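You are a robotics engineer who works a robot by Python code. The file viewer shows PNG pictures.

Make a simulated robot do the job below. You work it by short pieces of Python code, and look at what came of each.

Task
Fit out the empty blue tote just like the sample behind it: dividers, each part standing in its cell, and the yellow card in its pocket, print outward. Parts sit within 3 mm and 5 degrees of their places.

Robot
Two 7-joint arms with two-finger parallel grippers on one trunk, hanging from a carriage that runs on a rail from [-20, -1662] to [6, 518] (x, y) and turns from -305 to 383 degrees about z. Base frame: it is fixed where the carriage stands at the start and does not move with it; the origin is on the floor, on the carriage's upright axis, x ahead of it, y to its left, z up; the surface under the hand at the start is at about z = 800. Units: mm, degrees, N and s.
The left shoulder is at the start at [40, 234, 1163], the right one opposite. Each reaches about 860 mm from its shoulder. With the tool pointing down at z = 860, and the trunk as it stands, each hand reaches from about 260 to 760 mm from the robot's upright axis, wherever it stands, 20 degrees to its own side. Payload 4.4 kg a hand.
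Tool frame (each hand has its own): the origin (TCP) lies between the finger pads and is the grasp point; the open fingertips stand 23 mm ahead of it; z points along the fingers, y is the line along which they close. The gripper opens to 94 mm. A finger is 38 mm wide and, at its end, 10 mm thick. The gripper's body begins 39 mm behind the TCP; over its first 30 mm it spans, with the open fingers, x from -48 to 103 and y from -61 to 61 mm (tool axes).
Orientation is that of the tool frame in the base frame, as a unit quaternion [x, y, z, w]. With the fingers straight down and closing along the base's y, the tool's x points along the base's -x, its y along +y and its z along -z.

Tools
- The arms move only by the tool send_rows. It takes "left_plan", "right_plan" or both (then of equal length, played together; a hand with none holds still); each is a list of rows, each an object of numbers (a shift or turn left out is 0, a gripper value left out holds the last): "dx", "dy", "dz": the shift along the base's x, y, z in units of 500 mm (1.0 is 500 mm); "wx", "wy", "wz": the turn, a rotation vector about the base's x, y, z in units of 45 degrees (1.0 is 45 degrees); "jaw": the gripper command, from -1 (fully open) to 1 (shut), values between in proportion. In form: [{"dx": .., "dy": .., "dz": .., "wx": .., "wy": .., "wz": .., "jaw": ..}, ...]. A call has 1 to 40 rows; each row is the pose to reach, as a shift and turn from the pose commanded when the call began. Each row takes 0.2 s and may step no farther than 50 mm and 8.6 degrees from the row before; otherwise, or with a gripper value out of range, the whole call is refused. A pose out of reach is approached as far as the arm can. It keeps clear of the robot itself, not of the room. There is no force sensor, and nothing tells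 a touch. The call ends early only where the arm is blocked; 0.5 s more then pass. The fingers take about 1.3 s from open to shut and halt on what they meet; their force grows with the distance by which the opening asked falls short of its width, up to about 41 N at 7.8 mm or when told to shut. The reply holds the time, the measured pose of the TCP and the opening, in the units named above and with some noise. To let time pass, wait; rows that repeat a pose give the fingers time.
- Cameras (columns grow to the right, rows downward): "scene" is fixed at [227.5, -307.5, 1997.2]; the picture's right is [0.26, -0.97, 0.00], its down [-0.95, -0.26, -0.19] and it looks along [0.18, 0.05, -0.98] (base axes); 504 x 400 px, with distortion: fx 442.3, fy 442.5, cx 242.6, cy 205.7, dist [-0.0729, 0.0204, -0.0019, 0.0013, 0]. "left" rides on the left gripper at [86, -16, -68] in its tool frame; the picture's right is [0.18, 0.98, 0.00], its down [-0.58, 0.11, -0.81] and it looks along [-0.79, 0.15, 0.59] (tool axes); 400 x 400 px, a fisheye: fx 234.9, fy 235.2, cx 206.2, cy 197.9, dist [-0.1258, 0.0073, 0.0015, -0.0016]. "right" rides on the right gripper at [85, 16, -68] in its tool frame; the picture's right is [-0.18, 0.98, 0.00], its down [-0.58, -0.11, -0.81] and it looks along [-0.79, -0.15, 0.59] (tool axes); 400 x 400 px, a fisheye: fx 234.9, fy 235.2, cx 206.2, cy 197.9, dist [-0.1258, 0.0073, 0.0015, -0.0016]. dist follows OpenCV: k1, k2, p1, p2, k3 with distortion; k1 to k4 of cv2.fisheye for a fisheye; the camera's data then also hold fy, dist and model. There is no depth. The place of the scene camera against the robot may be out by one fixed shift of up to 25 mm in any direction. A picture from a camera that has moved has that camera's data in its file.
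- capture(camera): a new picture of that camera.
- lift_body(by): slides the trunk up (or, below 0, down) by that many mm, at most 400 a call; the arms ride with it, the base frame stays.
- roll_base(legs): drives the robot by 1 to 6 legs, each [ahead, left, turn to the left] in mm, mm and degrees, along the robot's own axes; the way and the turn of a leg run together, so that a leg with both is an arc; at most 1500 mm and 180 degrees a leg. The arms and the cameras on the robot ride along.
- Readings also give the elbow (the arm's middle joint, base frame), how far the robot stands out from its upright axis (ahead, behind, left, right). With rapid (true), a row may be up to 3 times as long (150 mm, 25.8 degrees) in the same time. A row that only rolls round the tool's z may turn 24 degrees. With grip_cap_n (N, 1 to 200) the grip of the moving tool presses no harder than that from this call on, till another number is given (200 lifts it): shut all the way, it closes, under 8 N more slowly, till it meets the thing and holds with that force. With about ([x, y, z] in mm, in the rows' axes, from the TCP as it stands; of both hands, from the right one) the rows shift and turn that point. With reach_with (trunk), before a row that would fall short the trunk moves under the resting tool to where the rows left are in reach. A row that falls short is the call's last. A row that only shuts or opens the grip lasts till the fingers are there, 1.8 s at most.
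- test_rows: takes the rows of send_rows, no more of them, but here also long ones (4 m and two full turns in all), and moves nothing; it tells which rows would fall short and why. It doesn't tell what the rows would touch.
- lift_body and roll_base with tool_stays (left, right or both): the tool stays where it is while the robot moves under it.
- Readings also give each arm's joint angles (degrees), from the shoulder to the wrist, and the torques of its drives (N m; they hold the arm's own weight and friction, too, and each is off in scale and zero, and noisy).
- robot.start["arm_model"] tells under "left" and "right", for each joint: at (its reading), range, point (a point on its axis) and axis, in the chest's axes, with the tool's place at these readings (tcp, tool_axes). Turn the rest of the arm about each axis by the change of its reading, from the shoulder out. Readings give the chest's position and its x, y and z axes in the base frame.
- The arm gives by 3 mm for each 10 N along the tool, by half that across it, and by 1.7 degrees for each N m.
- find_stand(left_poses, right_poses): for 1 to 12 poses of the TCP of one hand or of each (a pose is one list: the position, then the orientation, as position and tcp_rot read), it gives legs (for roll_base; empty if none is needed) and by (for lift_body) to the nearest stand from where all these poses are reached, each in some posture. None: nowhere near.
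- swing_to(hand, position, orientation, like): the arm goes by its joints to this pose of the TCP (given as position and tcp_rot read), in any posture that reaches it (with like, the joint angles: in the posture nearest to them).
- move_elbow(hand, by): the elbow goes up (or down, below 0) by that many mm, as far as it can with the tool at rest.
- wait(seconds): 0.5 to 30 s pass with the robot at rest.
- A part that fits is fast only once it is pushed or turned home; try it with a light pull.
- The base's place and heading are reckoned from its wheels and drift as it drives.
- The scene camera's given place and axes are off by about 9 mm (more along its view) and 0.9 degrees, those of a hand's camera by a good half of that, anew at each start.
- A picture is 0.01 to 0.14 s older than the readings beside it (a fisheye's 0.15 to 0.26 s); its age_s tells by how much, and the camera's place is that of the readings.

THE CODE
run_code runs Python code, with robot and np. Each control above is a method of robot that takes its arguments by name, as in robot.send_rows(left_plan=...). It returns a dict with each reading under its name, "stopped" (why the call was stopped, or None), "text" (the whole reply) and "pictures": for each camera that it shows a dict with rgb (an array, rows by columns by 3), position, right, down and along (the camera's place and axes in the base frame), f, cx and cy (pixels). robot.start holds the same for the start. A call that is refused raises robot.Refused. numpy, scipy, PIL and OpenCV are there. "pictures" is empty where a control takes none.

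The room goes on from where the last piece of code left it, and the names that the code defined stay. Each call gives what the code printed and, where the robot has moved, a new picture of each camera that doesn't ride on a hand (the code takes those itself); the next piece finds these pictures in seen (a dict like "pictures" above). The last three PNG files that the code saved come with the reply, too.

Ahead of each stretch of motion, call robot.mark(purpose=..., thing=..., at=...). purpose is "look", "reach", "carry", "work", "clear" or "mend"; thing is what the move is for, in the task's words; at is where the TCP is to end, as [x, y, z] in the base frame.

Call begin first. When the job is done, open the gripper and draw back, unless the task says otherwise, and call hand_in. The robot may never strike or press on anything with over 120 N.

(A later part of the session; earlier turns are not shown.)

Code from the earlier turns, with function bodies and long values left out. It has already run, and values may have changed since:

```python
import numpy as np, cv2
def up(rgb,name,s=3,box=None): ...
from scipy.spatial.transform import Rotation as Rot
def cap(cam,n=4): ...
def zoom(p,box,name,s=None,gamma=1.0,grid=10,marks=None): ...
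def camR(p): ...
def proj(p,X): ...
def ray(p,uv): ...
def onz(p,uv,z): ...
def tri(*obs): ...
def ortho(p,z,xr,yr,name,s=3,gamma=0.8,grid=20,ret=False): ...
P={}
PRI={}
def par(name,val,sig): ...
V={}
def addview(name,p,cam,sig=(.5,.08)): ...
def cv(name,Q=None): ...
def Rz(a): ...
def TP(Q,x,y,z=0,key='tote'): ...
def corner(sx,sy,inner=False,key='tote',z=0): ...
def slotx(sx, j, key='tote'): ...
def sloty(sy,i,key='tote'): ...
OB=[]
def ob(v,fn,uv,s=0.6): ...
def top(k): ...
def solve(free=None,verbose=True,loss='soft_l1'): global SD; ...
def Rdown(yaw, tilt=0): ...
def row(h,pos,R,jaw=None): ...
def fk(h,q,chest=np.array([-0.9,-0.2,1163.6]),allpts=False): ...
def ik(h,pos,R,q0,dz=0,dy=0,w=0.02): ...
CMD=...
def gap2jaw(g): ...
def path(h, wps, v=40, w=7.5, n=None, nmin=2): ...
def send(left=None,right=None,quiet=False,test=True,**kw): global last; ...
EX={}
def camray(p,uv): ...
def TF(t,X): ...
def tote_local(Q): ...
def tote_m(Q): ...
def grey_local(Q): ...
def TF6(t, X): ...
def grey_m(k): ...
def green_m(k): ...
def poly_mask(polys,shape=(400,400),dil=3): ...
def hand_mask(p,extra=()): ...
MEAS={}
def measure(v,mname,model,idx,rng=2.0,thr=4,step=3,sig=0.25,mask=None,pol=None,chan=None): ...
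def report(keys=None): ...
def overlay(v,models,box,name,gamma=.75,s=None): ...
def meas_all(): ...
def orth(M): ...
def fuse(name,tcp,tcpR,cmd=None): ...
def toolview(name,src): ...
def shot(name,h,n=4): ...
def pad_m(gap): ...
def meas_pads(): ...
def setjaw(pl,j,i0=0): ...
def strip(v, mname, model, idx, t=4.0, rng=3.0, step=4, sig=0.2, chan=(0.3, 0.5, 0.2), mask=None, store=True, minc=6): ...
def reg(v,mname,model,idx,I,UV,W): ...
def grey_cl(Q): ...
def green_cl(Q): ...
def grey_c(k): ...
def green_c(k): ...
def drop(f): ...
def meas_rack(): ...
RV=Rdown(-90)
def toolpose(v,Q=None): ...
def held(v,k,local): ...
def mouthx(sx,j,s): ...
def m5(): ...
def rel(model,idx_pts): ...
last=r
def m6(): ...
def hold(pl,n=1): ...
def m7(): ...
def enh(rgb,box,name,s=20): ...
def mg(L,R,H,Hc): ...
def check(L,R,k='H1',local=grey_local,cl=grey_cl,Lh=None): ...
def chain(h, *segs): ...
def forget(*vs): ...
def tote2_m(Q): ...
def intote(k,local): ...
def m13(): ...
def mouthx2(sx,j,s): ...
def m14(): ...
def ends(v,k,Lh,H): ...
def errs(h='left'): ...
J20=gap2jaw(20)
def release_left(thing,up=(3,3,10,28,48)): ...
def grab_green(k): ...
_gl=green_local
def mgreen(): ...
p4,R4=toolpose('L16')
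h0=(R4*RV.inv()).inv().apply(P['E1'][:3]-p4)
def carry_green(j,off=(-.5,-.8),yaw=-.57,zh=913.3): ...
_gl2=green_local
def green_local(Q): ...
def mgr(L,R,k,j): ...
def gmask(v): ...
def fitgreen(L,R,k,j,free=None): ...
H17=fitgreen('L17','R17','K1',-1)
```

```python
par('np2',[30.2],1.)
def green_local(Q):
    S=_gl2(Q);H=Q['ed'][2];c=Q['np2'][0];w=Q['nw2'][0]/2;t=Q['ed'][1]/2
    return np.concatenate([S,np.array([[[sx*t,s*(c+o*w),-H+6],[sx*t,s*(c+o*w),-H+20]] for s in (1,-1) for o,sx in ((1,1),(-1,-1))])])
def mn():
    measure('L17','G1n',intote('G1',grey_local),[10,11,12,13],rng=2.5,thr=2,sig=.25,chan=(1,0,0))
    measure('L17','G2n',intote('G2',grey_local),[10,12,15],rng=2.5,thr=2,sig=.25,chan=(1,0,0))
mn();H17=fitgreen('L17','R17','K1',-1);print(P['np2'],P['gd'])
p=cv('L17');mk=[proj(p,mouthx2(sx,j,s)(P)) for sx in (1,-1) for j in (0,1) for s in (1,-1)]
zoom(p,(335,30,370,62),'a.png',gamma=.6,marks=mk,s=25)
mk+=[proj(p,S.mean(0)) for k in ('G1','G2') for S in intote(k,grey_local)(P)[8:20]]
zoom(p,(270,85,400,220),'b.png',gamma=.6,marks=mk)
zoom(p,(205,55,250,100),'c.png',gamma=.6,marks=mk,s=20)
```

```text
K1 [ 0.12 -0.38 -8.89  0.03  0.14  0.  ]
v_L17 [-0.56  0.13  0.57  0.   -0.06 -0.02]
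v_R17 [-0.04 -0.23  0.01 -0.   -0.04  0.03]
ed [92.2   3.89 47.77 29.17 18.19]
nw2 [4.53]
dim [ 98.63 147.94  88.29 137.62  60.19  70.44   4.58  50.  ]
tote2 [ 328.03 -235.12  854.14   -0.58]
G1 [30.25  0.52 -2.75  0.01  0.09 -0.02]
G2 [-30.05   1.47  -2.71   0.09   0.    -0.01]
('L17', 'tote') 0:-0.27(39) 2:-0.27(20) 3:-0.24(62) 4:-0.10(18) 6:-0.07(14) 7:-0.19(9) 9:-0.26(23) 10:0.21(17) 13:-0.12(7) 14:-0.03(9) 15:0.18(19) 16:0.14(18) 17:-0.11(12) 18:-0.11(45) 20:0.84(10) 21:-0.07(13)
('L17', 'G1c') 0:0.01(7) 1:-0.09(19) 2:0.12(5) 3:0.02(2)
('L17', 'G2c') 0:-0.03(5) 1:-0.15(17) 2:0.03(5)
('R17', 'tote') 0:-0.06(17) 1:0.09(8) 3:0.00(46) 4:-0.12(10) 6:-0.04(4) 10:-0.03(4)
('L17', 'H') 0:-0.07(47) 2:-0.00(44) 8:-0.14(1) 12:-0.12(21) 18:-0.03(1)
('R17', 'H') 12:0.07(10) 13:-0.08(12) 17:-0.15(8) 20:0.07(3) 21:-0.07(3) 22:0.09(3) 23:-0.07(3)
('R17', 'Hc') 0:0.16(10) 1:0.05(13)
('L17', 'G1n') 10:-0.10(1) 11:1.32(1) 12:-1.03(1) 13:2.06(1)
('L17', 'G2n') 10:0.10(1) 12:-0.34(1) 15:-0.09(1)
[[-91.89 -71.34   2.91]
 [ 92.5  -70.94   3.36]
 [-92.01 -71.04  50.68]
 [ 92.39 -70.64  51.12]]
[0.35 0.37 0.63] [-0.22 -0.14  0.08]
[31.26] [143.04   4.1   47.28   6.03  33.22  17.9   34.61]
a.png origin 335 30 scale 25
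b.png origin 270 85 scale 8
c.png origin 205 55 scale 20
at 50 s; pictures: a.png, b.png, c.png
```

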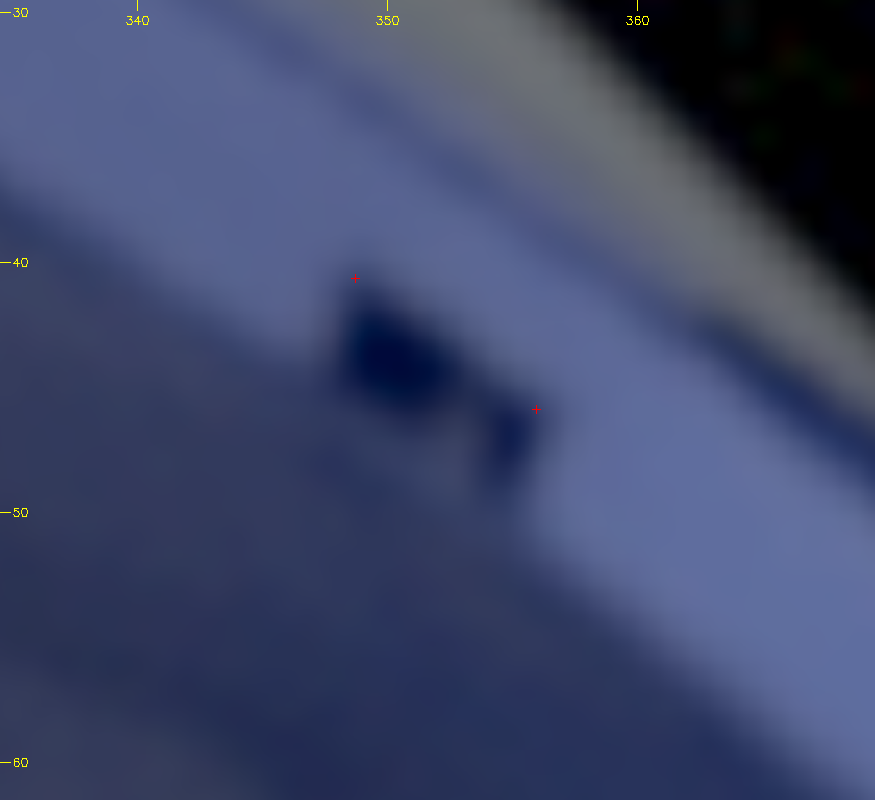

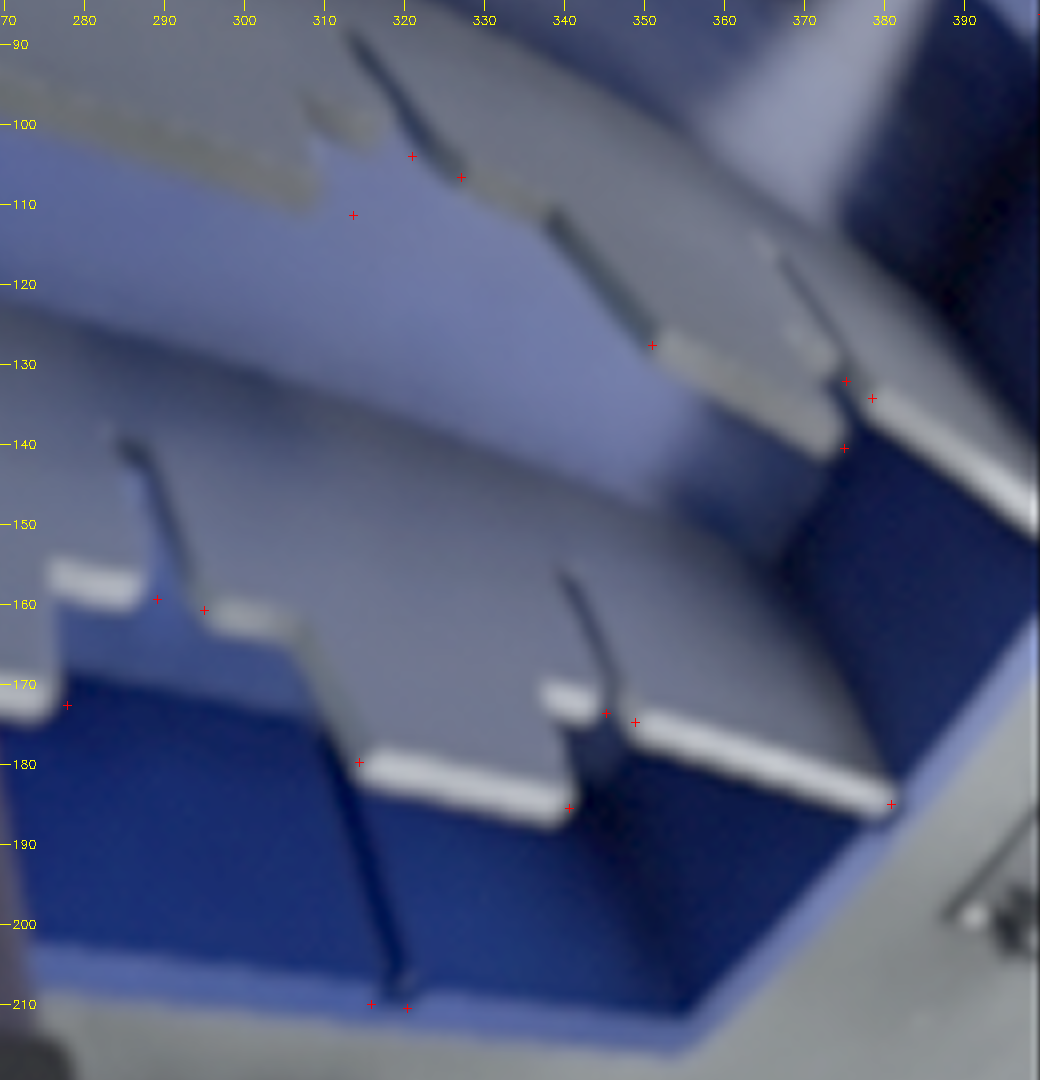

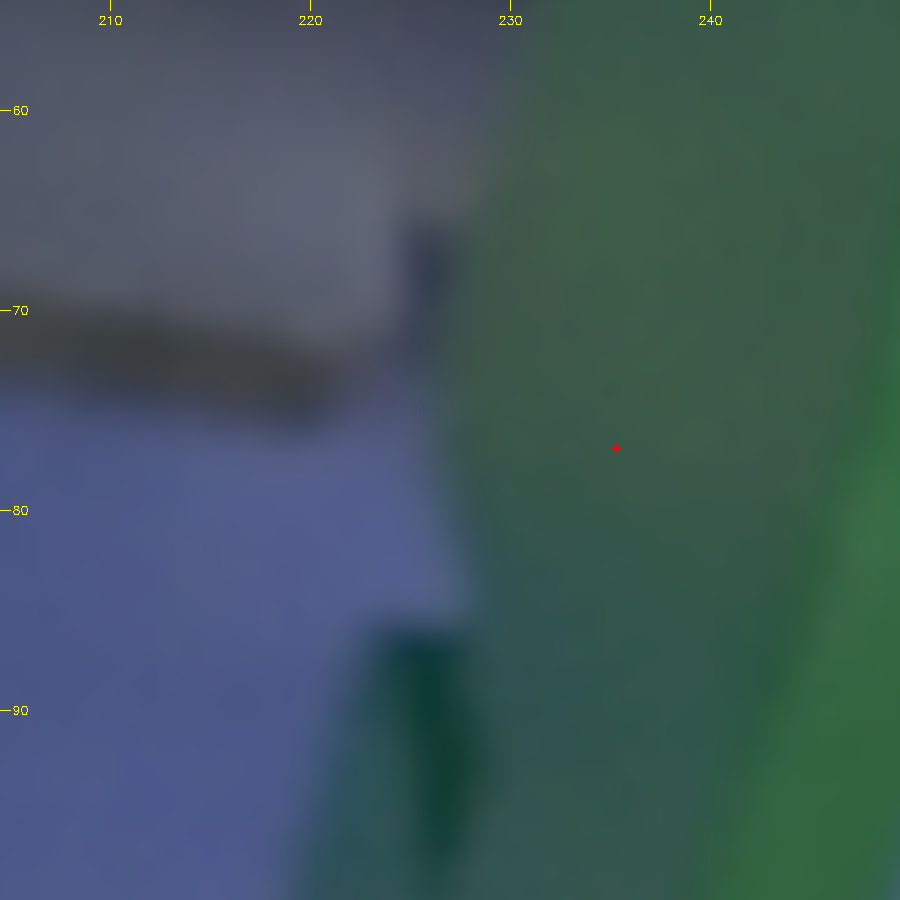

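```python
par('sl',[70.3,0,-70.3],[2,2,2])
def mouth_local(Q):
    ix=Q['dim'][2];m=Q['mouth'][0]/2
    return np.array([[[sx*(ix+1.2),y+s*m,0],[sx*(ix+3.4),y+s*m,0]] for sx in (1,-1) for y in Q['sl'] for s in (1,-1)])
def mouth_m(key): return lambda Q:TF(Q[key],mouth_local(Q))
P['mouth'][0]=7.6
def pairs(v,key,idx):
    measure(v,'mouth',mouth_m(key),idx,rng=1.6,thr=3,sig=.2,chan=(.3,.3,.4))
    if (v,'mouth') in MEAS:
        I,UV,W,model,idx=MEAS[(v,'mouth')];ok=np.array([(i^1) in I for i in I]);reg(v,'mouth',model,idx,I[ok],UV[ok],W[ok])
def mm():
    pairs('L6','tote',[0,1,2,3,6,7,8,9,10,11]);pairs('L5','tote',[0,1,2,3,6,7,8,9,10,11]);pairs('L12','tote2',[0,1,2,3,6,7,8,9]);pairs('L14','tote2',[0,1,2,3,6,7,8,9,10,11]);pairs('L17','tote2',[0,1,8,9])
    for v in ('R13','R16','R14'): pairs(v,'tote2',[4,5,10,11])
    pairs('R6','tote',[4,5]);pairs('R0','tote',[0,1,2,3,4,5]);pairs('R1','tote',[2,3,4,5]);pairs('L0','tote',[0,1,2,3])
OB[:]=[o for o in OB if o[0] not in ('L5','L12')]
P['gd'][3]=7.5;drop(lambda k:k[1] in('D1','D2') and k[0] in ('L3','L4'))
measure('L3','D1',grey_m('D1'),[10,17],rng=2,sig=.3);measure('L3','D2',grey_m('D2'),[10,17],rng=2,sig=.3);measure('L4','D2',grey_m('D2'),[10],rng=3,sig=.3)
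P['G1'][1]=0;P['G2'][1]=.5
measure('L17','G1n',intote('G1',grey_local),[10,11,12,13],rng=2,thr=2,sig=.25,chan=(1,0,0));measure('L17','G2n',intote('G2',grey_local),[10,12,15],rng=2,thr=1,sig=.25,chan=(1,0,0))
mm();solve(verbose=False);mm();solve(verbose=['sl','mouth','dim','gd','G1','G2','tote2','K1','np2'])
C={n:cv(n) for n in V}
for k,(I,UV,W,model,idx) in MEAS.items():
    if k[1] in('mouth','G1n','G2n'): print(k,dict(zip(I.tolist(),(EX[k](P,C)*W).round(2).tolist())))
print(ends('L17','K1',P['ed'][0],P['ed'][2]))
```

```text
rms 0.6475473112463691 5823
dim [ 98.53 147.83  88.19 137.51  60.09  70.02   4.71  49.95] +- [0.09 0.13 0.08 0.13 0.33 0.23 0.52 0.1 ]
gd [142.55   4.07  47.45   9.01  31.4   17.78  35.01] +- [0.36 0.06 0.18 0.36 0.55 0.12 0.21]
mouth [7.88] +- [0.09]
tote2 [ 328.05 -235.34  854.22   -0.58] +- [0.19 0.22 0.39 0.04]
G1 [30.13 -0.24 -2.52  0.    0.04 -0.01] +- [0.08 0.19 0.14 0.04 0.12 0.03]
G2 [-30.05  -0.03  -2.5    0.09   0.04  -0.01] +- [0.09 0.23 0.16 0.04 0.28 0.03]
K1 [ 0.12 -0.23 -8.91  0.04  0.15  0.01] +- [0.11 0.19 0.33 0.07 0.12 0.13]
np2 [31.24] +- [0.1]
sl [ 69.8    0.15 -69.96] +- [0.12 0.12 0.23]
('L17', 'G1n') {10: 0.34, 11: -0.21, 12: -0.16, 13: 0.18}
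('L17', 'G2n') {10: 0.06, 12: -0.13, 15: 0.16}
('L6', 'mouth') {0: 0.06, 1: -0.03, 2: -0.02, 3: -0.12, 6: -0.25, 7: 0.05, 8: 0.04, 9: 0.08}
('L5', 'mouth') {0: 0.04, 1: -0.03, 2: 0.07, 3: -0.02, 6: -0.03, 7: -0.17, 8: 0.15, 9: -0.22}
('L12', 'mouth') {0: -0.42, 1: -0.06, 2: 0.38, 3: 0.17, 6: -0.01, 7: 0.06, 8: 0.08, 9: 0.02}
('L14', 'mouth') {0: -0.06, 1: -0.03, 2: -0.21, 3: 0.3, 6: -0.36, 7: -0.15, 8: -0.04, 9: -0.16, 10: -0.01, 11: 0.37}
('L17', 'mouth') {0: -0.43, 1: -0.08, 8: 0.13, 9: 0.15}
('R13', 'mouth') {4: -0.3, 5: 0.31}
('R16', 'mouth') {4: -0.37, 5: 0.33}
('R14', 'mouth') {4: -0.28, 5: 0.4}
('R6', 'mouth') {4: -0.58, 5: 0.26}
('R0', 'mouth') {0: -0.24, 1: 0.15, 2: 0.62, 3: -0.17, 4: 1.31, 5: -0.39}
('R1', 'mouth') {2: -0.47, 3: -0.16, 4: 0.18, 5: -0.04}
('L0', 'mouth') {0: 0.41, 1: -1.31, 2: -0.03, 3: -0.04}
[[-91.9  -71.31   2.93]
 [ 92.48 -70.85   3.32]
 [-92.01 -71.01  50.64]
 [ 92.38 -70.55  51.04]]
at 50 s; pictures: none, as the robot has not moved
```

```python
drop(lambda k:False)
def insert_left(d,dyaw,zs=(895,886,877,869,863,859.5,857.5),first=(.5,2.5,5.5,9,13)):
    c=CMD['left'][0]+np.array([d[0],d[1],0]);Rc=Rot.from_euler('z',dyaw,degrees=True)*CMD['left'][1]
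    send(left=[(c+[0,0,-x],Rc,1.) for x in first])
    e,er=errs()
    if e[2]<1.8 and np.abs(er).max()<.45:
        c=CMD['left'][0].copy()
        send(left=[(c+[0,0,z-c[2]],Rc,1.) for z in zs]);return True
    return False
ok=insert_left((-.3,1.15),-.14);print(ok)
shot('L18','left');shot('R18','right')
zoom(V['R18'],(135,100,320,255),'b.png',gamma=.6);zoom(V['L18'],(0,0,400,250),'a.png',gamma=.6)
```

```text
left cmd [ 326.46 -305.27  900.3 ] err [ 2.04 -0.13 -0.6 ] [-0.23  0.    0.37] gap 3.5 q [34.4, -9.8, -80.3, 74.6, 32.3, -90.3, 78.5] tq [12.69, -11.14, 4.68, 7.27, -0.05, -0.1, 0.01] t 51.3
left cmd [ 326.46 -305.27  857.5 ] err [0.04 0.27 2.6 ] [-0.11  0.12  0.25] gap 3.5 q [33.3, -10.9, -82.3, 67.1, 31.9, -83.7, 76.8] tq [12.02, -10.53, 3.82, 4.97, -0.41, 0.2, 0.05] t 53.0
True
b.png origin 135 100 scale 7
a.png origin 0 0 scale 3
at 53 s; pictures: scene, b.png, a.png
```

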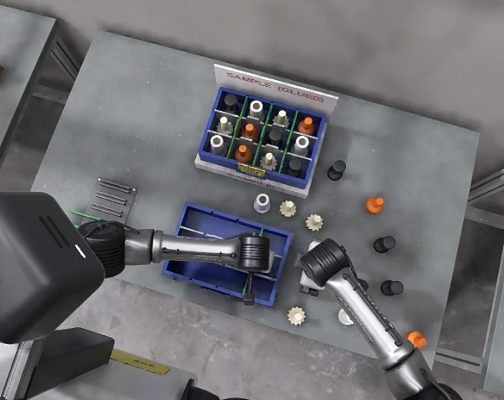

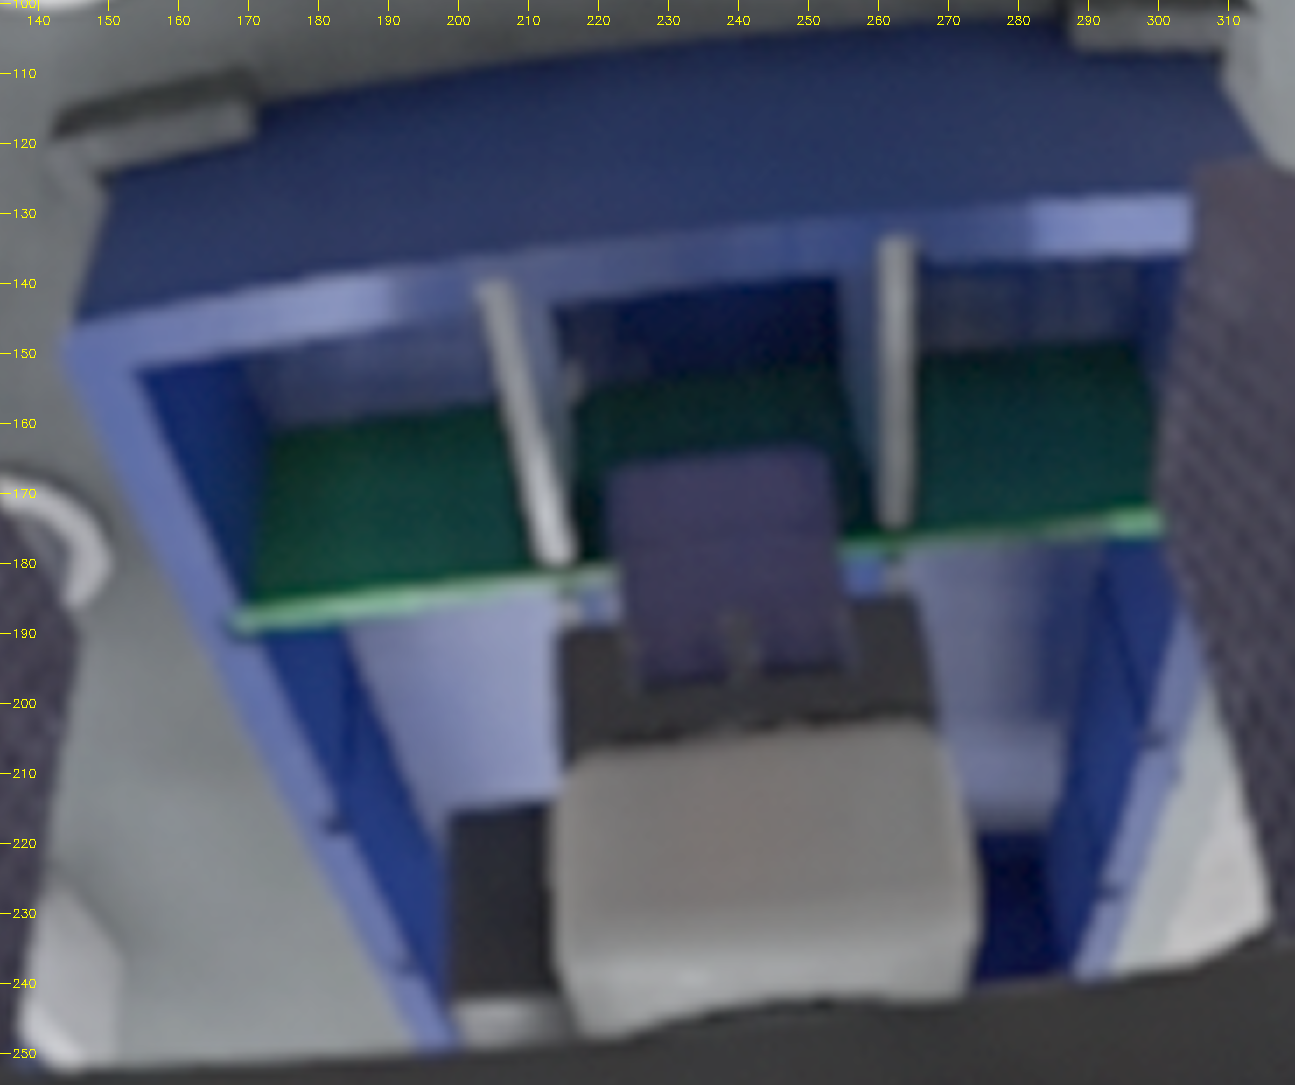

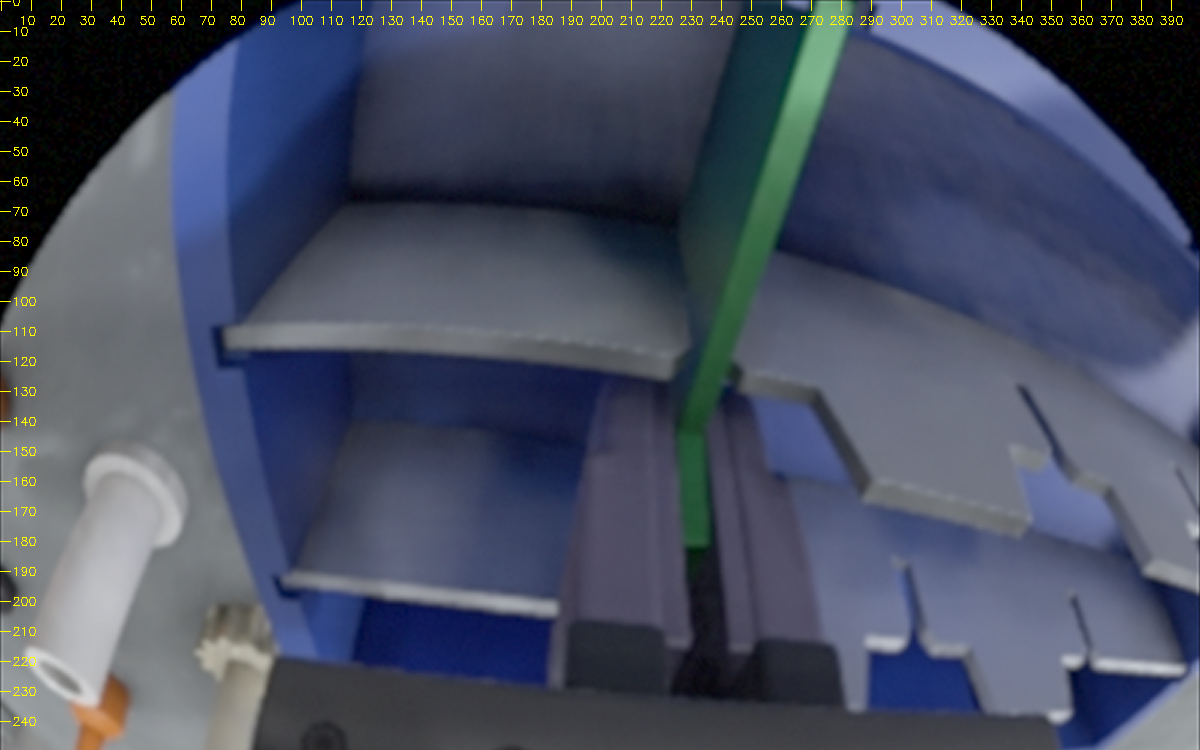

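```python
def prune(keep_views):
    pass
release_left('green divider');grab_green('E2')
shot('L19','left')
assert 2.5<last['left_finger_gap']<4.5
carry_green(0,off=(-.85,.05),yaw=-.68)
shot('L20','left');shot('R20','right')
par('K2',P['K1'],[.15,.5,.6,.06,.15,.3])
H=fitgreen('L20','R20','K2',0,free=['K2','v_L20','v_R20'])
overlay('L20',[H,tote2_m,intote('G1',grey_local),intote('G2',grey_local)],(20,0,400,240),'a.png',gamma=.6)
overlay('R20',[H,tote2_m],(135,110,330,255),'b.png',gamma=.6)
```

```text
[317.07 123.4  859.  ]
left cmd [317.07 123.4  859.  ] err [0.43 0.1  1.3 ] [-0.16 -0.16  0.23] gap 3.5 q [47.1, 51.3, -102.6, 109.6, 43.6, -60.0, -15.9] tq [12.22, 6.39, 6.57, 3.62, -0.22, -0.09, -0.06] t 60.3
[ 327.2  -235.29  854.22]
left cmd [ 327.2  -235.29  913.3 ] err [-1.2  -0.41  0.8 ] [-0.23 -0.11 -0.12] gap 3.5 q [37.1, 1.8, -82.8, 89.7, 37.0, -92.4, 82.1] tq [14.15, -8.38, 5.84, 5.65, -0.02, 0.09, -0.05] t 65.6
K2 [ 0.24 -0.15 -9.53  0.01  0.12  0.01]
v_L20 [ 0.01 -0.09 -0.62  0.05 -0.1  -0.04]
v_R20 [-0.12 -0.44  0.52 -0.05 -0.06  0.06]
ed [92.19  3.89 47.72 29.13 18.21]
nw2 [4.53]
dim [ 98.53 147.83  88.19 137.51  60.09  70.02   4.71  49.95]
tote2 [ 328.05 -235.34  854.22   -0.58]
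G1 [30.13 -0.24 -2.52  0.    0.04 -0.01]
G2 [-30.05  -0.03  -2.5    0.09   0.04  -0.01]
('L20', 'tote') 0:-0.04(47) 2:-0.06(41) 3:-0.35(40) 4:-0.06(15) 5:-0.03(19) 7:0.10(13) 10:-0.09(22) 11:0.11(17) 12:-0.18(12) 13:-0.09(13) 14:0.00(10) 15:0.09(6) 16:-0.09(14) 17:-0.07(11) 18:-0.20(27) 20:1.11(2) 21:1.42(3)
('L20', 'G1c') 0:-0.00(12) 1:-0.10(12) 2:-0.20(1) 3:-0.20(8)
('L20', 'G2c') 0:0.28(13) 1:-0.15(16) 2:-1.61(1) 3:0.17(10)
('R20', 'tote') 0:0.00(20) 1:0.03(5) 3:0.10(52) 4:-0.17(9) 5:-0.12(8) 9:-0.23(8)
('L20', 'H') 0:0.17(47) 2:-0.06(44) 8:-0.15(1) 12:-0.03(21) 18:-0.79(1)
('R20', 'H') 12:0.09(9) 13:-0.03(10) 17:0.20(6) 20:-0.07(2) 21:0.53(2) 22:-0.46(2) 23:1.36(2)
[[-93.11   0.51   1.96]
 [ 91.27  -0.19   2.61]
 [-93.28   0.72  49.67]
 [ 91.1    0.03  50.33]]
[-0.42  0.12  0.45] [-0.14 -0.21 -0.13]
a.png origin 20 0 scale 3
b.png origin 135 110 scale 7
at 66 s; pictures: scene, a.png, b.png
```

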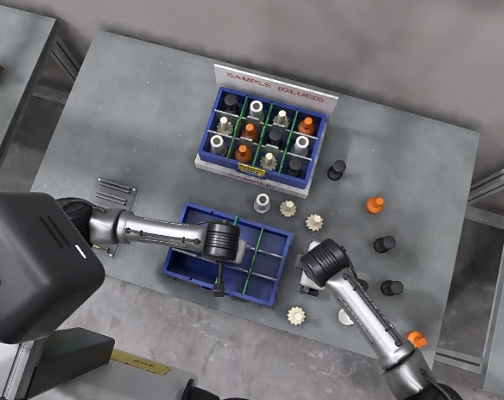

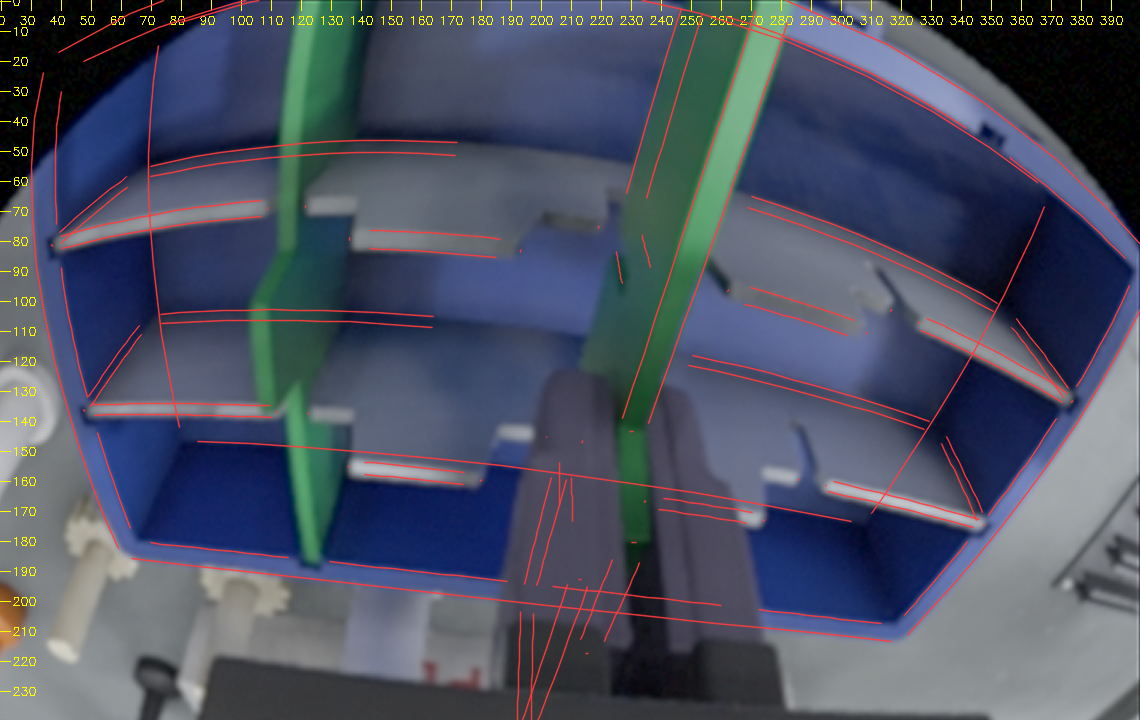

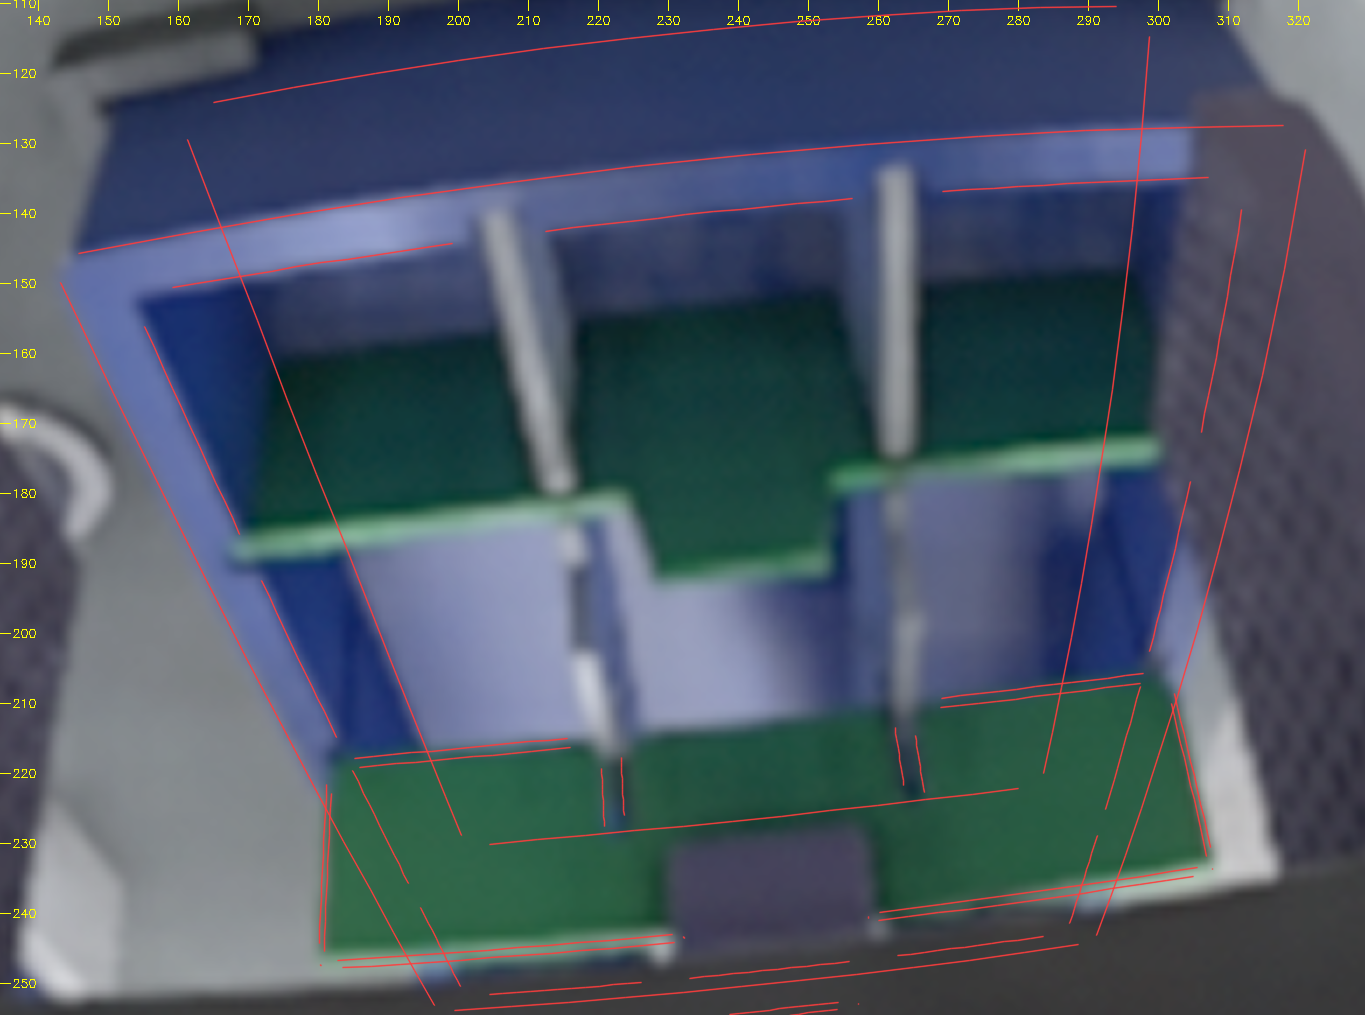

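```python
ok=insert_left((.9,-.1),.19);print(ok)
shot('L21','left');shot('R21','right')
zoom(V['L21'],(0,0,400,250),'a.png',gamma=.6)
```

```text
left cmd [ 328.1  -235.39  900.3 ] err [ 1.7  -0.61  4.6 ] [-0.11  1.03  0.03] gap 3.7 q [36.6, 1.3, -82.5, 87.3, 37.4, -91.3, 81.1] tq [10.67, -6.68, 3.9, 4.92, -0.26, 0.3, 0.07] t 67.1
False
a.png origin 0 0 scale 3
at 67 s; pictures: scene, a.png
```

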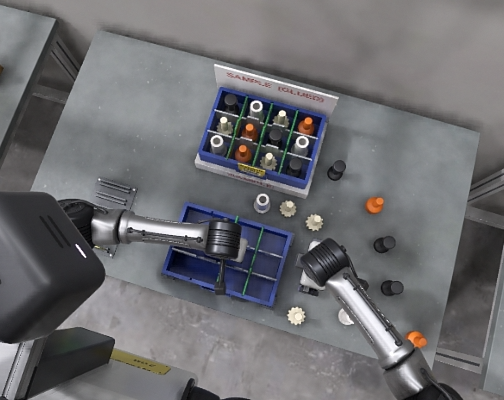

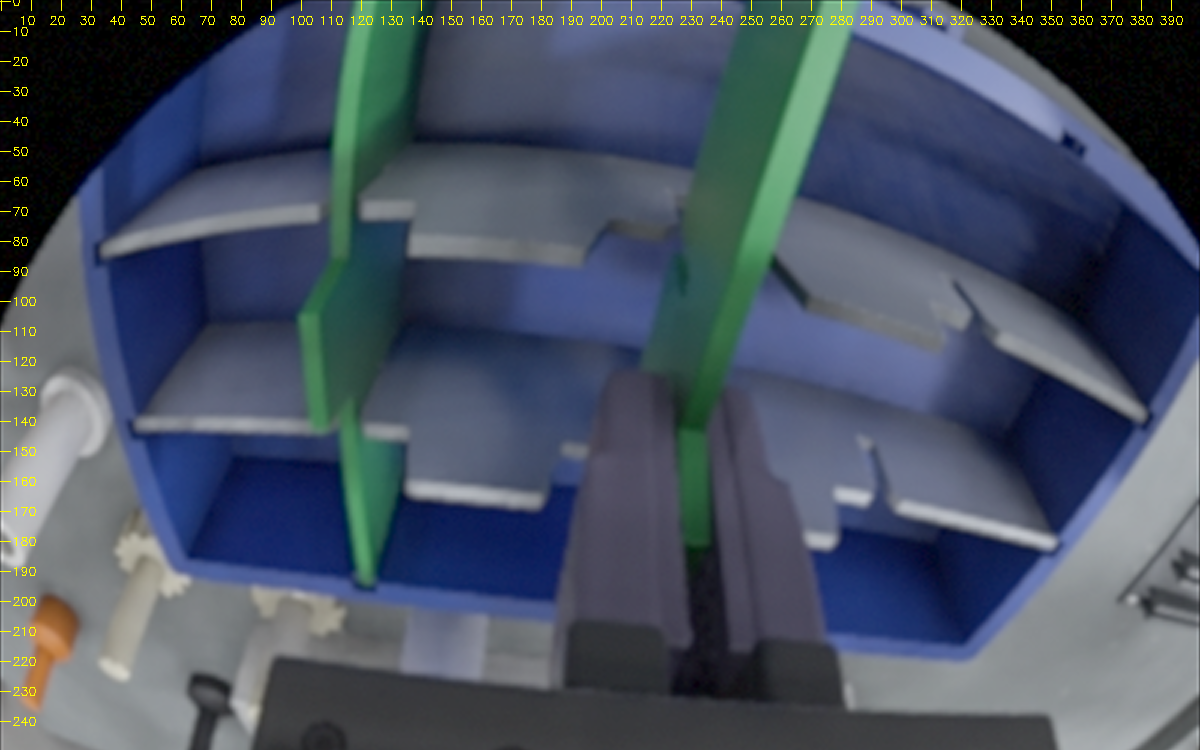

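```python
PRI['v_L21'][1][:]=[1,1,1.5,.2,.4,.2]
H=fitgreen('L21','R21','K2',0,free=['v_L21','v_R21'])
overlay('L21',[H,tote2_m,intote('G1',grey_local),intote('G2',grey_local)],(190,0,380,130),'a.png',gamma=.6)
overlay('R21',[H,tote2_m],(165,185,320,250),'b.png',gamma=.6)
```

```text
K2 [ 0.24 -0.15 -9.53  0.01  0.12  0.01]
v_L21 [ 0.02 -0.45  2.22 -0.12  0.16 -0.08]
v_R21 [-0.6  -0.47  0.52 -0.04 -0.21  0.05]
ed [92.19  3.89 47.72 29.13 18.21]
nw2 [4.53]
dim [ 98.53 147.83  88.19 137.51  60.09  70.02   4.71  49.95]
tote2 [ 328.05 -235.34  854.22   -0.58]
G1 [30.13 -0.24 -2.52  0.    0.04 -0.01]
G2 [-30.05  -0.03  -2.5    0.09   0.04  -0.01]
('L21', 'tote') 0:-0.10(44) 2:-0.06(38) 3:-0.25(40) 4:-0.12(4) 5:-0.03(19) 7:0.00(13) 10:0.01(24) 11:0.22(13) 12:-0.29(10) 13:-0.06(13) 14:0.06(11) 15:0.15(4) 16:-0.03(15) 17:-0.00(11) 18:-0.25(26) 20:0.32(3) 21:0.26(3)
('L21', 'G1c') 0:-0.00(12) 1:-0.10(13) 2:-0.27(2) 3:-0.19(8)
('L21', 'G2c') 0:0.35(13) 1:-0.12(17) 2:-1.37(3) 3:0.05(11)
('R21', 'tote') 0:0.22(20) 1:-0.97(5) 3:0.08(52) 4:-0.00(9) 5:-0.02(7) 9:-0.20(8)
('L21', 'H') 0:1.08(47) 2:0.88(45) 8:1.16(1) 12:0.69(21) 18:-0.24(1)
('R21', 'H') 12:0.52(9) 13:0.07(10) 17:0.43(7) 20:0.59(2) 21:0.62(2) 22:0.08(2) 23:-0.56(2)
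('R21', 'Hc') 1:0.31(6)
[[-91.41  -1.09  -4.32]
 [ 92.94  -0.82  -7.44]
 [-90.6   -0.84  43.39]
 [ 93.75  -0.57  40.27]]
[ 1.52 -0.89  5.28] [-0.16  0.97 -0.01]
a.png origin 190 0 scale 7
b.png origin 165 185 scale 9
at 67 s; pictures: a.png, b.png
```

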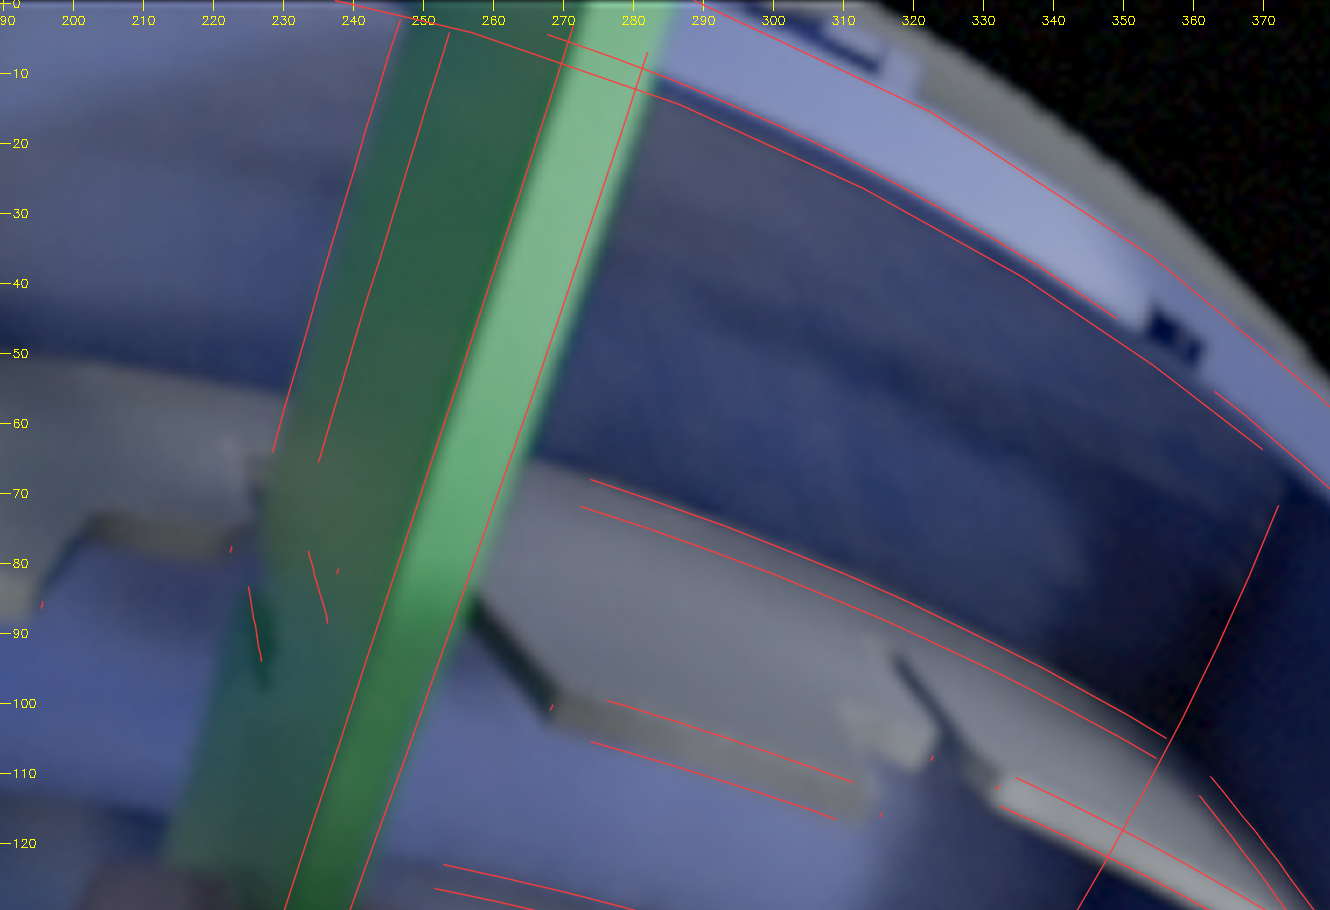

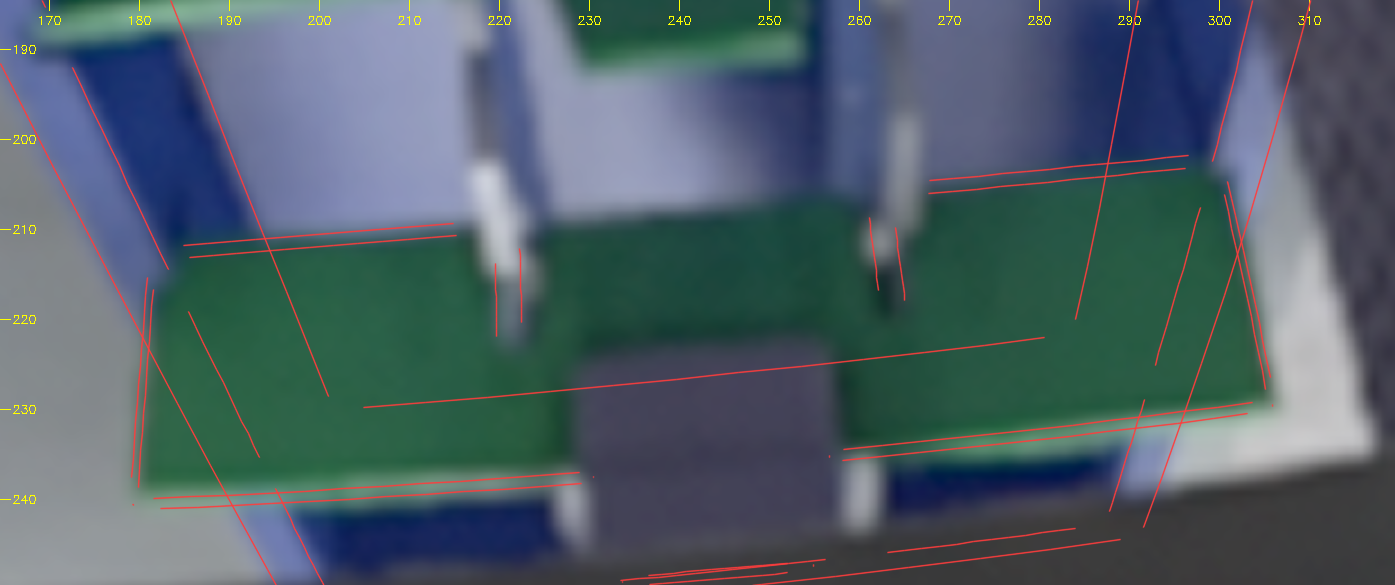

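```python
robot.mark(purpose='mend',thing='green divider',at=[328,-235,859])
c=CMD['left'][0].copy();Rc=CMD['left'][1]
pl=[(c+np.array(d),Rc,1.) for d in ([0,.2,3.5],[-.2,.7,4.8],[-.2,1.4,4.6],[-.2,1.0,3],[-.2,.6,.5],[-.2,.5,-1.5])]
send(left=pl)
e,er=errs()
if e[2]<1.8 and np.abs(er).max()<.45:
    robot.mark(purpose='carry',thing='green divider',at=[328,-235,859])
    c=CMD['left'][0].copy()
    send(left=[(c+[0,0,z-c[2]],Rc,1.) for z in (893,885,877,869,863,860,858)])
shot('L22','left');shot('R22','right')
zoom(V['L22'],(0,0,400,250),'a.png',gamma=.6)
```

```text
left cmd [ 327.9  -234.89  898.8 ] err [ 1.1  -0.01  1.1 ] [0.   0.   0.03] gap 3.5 q [36.3, 1.5, -83.0, 87.2, 36.1, -90.7, 81.4] tq [13.03, -8.32, 5.66, 5.4, -0.11, -0.01, 0.02] t 68.6
left cmd [ 327.9  -234.89  858.  ] err [1.2  0.99 4.8 ] [-0.   -1.15  0.15] gap 3.5 q [34.9, 0.6, -85.3, 81.2, 33.9, -84.8, 80.4] tq [10.54, -6.2, 4.15, 3.72, 0.33, 0.25, -0.11] t 70.4
a.png origin 0 0 scale 3
at 70 s; pictures: scene, a.png
```

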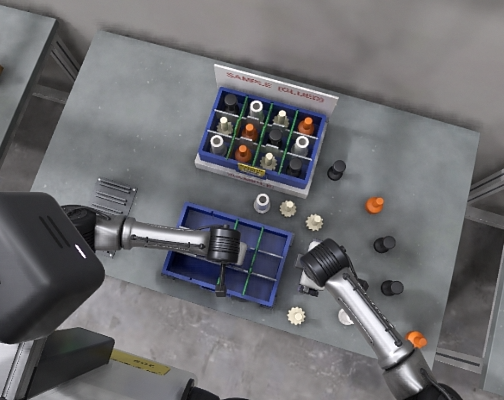

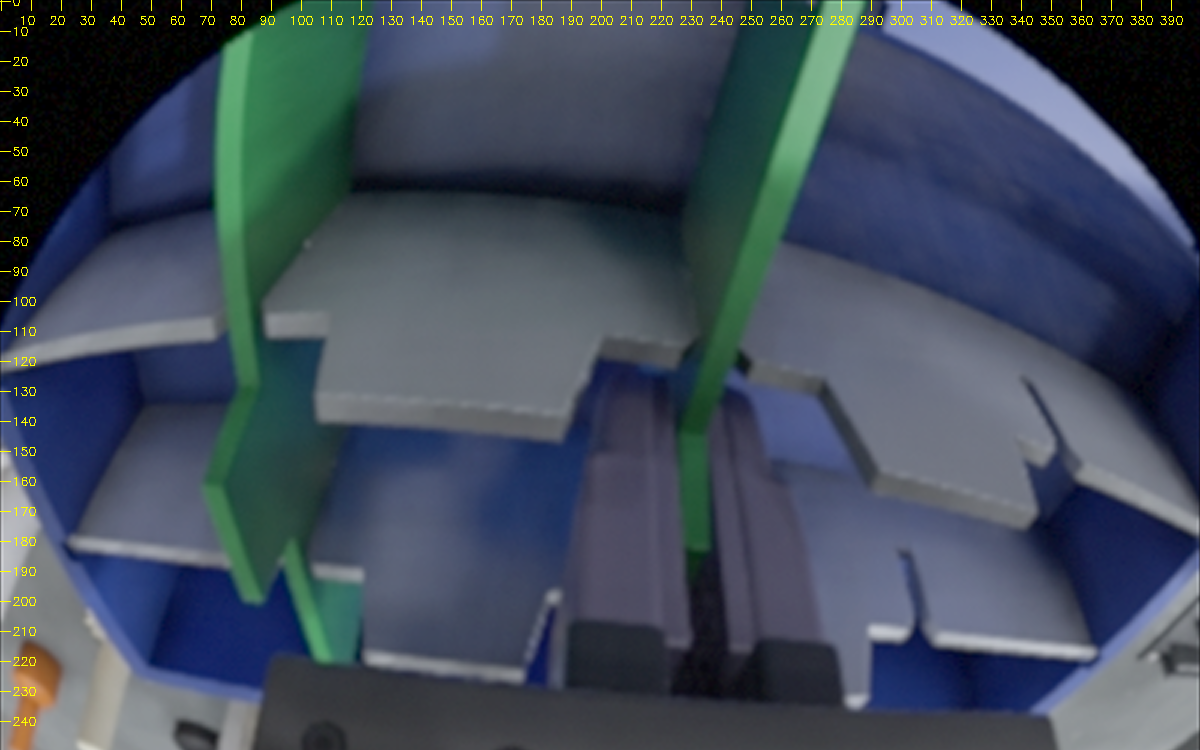

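```python
c=CMD['left'][0].copy();Rc=CMD['left'][1]
robot.mark(purpose='clear',thing='green divider',at=[c[0],c[1],906])
send(left=[(c+[0,0,2],Rc,1.),(c+[0,0,2],Rc,J20)])
shot('L23','left');shot('R23','right')
par('F2',[0,0,-2.5,90,0,0],[.5,.3,3,.2,.5,2]);par('F1',[0,-70,-2.5,90,0,0],[.5,.3,3,.2,.5,2])
PRI['v_L23'][1][:]=[1,1,1,.2,.2,.2]
def m23():
    measure('L23','tote',tote2_m,[0,2,3,10,11,12,13,14,15,16,17,20],rng=2,mask=gmask('L23'))
    for g_ in ('G1','G2'): strip('L23',g_+'c',intote(g_,grey_cl),[0,1,2,3],chan=(1,0,0),rng=2,mask=gmask('L23'))
    measure('R23','tote',tote2_m,[0,1,3,4,5,6,8,9,10],rng=2,mask=gmask('R23'))
    for k in ('F1','F2'): strip('R23',k,intote(k,green_cl),[0,1],chan=(1,.3,-1),rng=2.5,minc=3)
    measure('L23','F2',intote('F2',green_local),[0,2,8,18],rng=3,thr=2)
for _ in range(2): m23();solve(free=['F1','F2','v_L23','v_R23'],verbose=False)
print(P['F1'],P['F2'],SD['F2']);report(['L23','R23'])
overlay('R23',[intote('F1',green_local),intote('F2',green_local)],(155,160,320,250),'b.png',gamma=.6)
overlay('L23',[intote('F2',green_local)],(150,0,350,200),'a.png',gamma=.6)
```

```text
left cmd [ 327.9  -234.89  860.  ] err [-0.4   0.79  0.5 ] [-0.11  0.    0.03] gap 20.4 q [34.9, 0.7, -84.9, 80.9, 34.9, -84.7, 79.8] tq [13.86, -7.6, 5.85, 5.31, 0.11, 0.01, -0.14] t 71.4
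[  0.   -70.    -2.32  90.    -0.     0.06] [ 0.16  0.02 -2.76 90.09 -0.07  0.15] [0.34 0.23 0.26 0.14 0.5  0.21]
('L23', 'tote') 2:-0.38(12) 3:-0.23(27) 10:0.24(38) 13:-0.23(14) 16:0.24(16) 17:0.13(11) 20:1.13(4)
('L23', 'G1c') 0:-0.25(3) 1:-0.00(9)
('L23', 'G2c') 0:-0.05(9) 1:0.07(16)
('R23', 'tote') 0:0.12(29) 1:-0.17(15) 3:-0.07(53) 4:-0.03(9) 5:-0.05(7) 6:-0.01(5) 9:0.01(7) 10:0.05(6)
('R23', 'F1') 0:-0.03(10) 1:0.01(12)
('R23', 'F2') 0:-0.04(9) 1:-0.15(11)
('L23', 'F2') 0:0.11(47) 2:-0.11(47) 8:0.06(1)
b.png origin 155 160 scale 8
a.png origin 150 0 scale 6
at 71 s; pictures: scene, b.png, a.png
```

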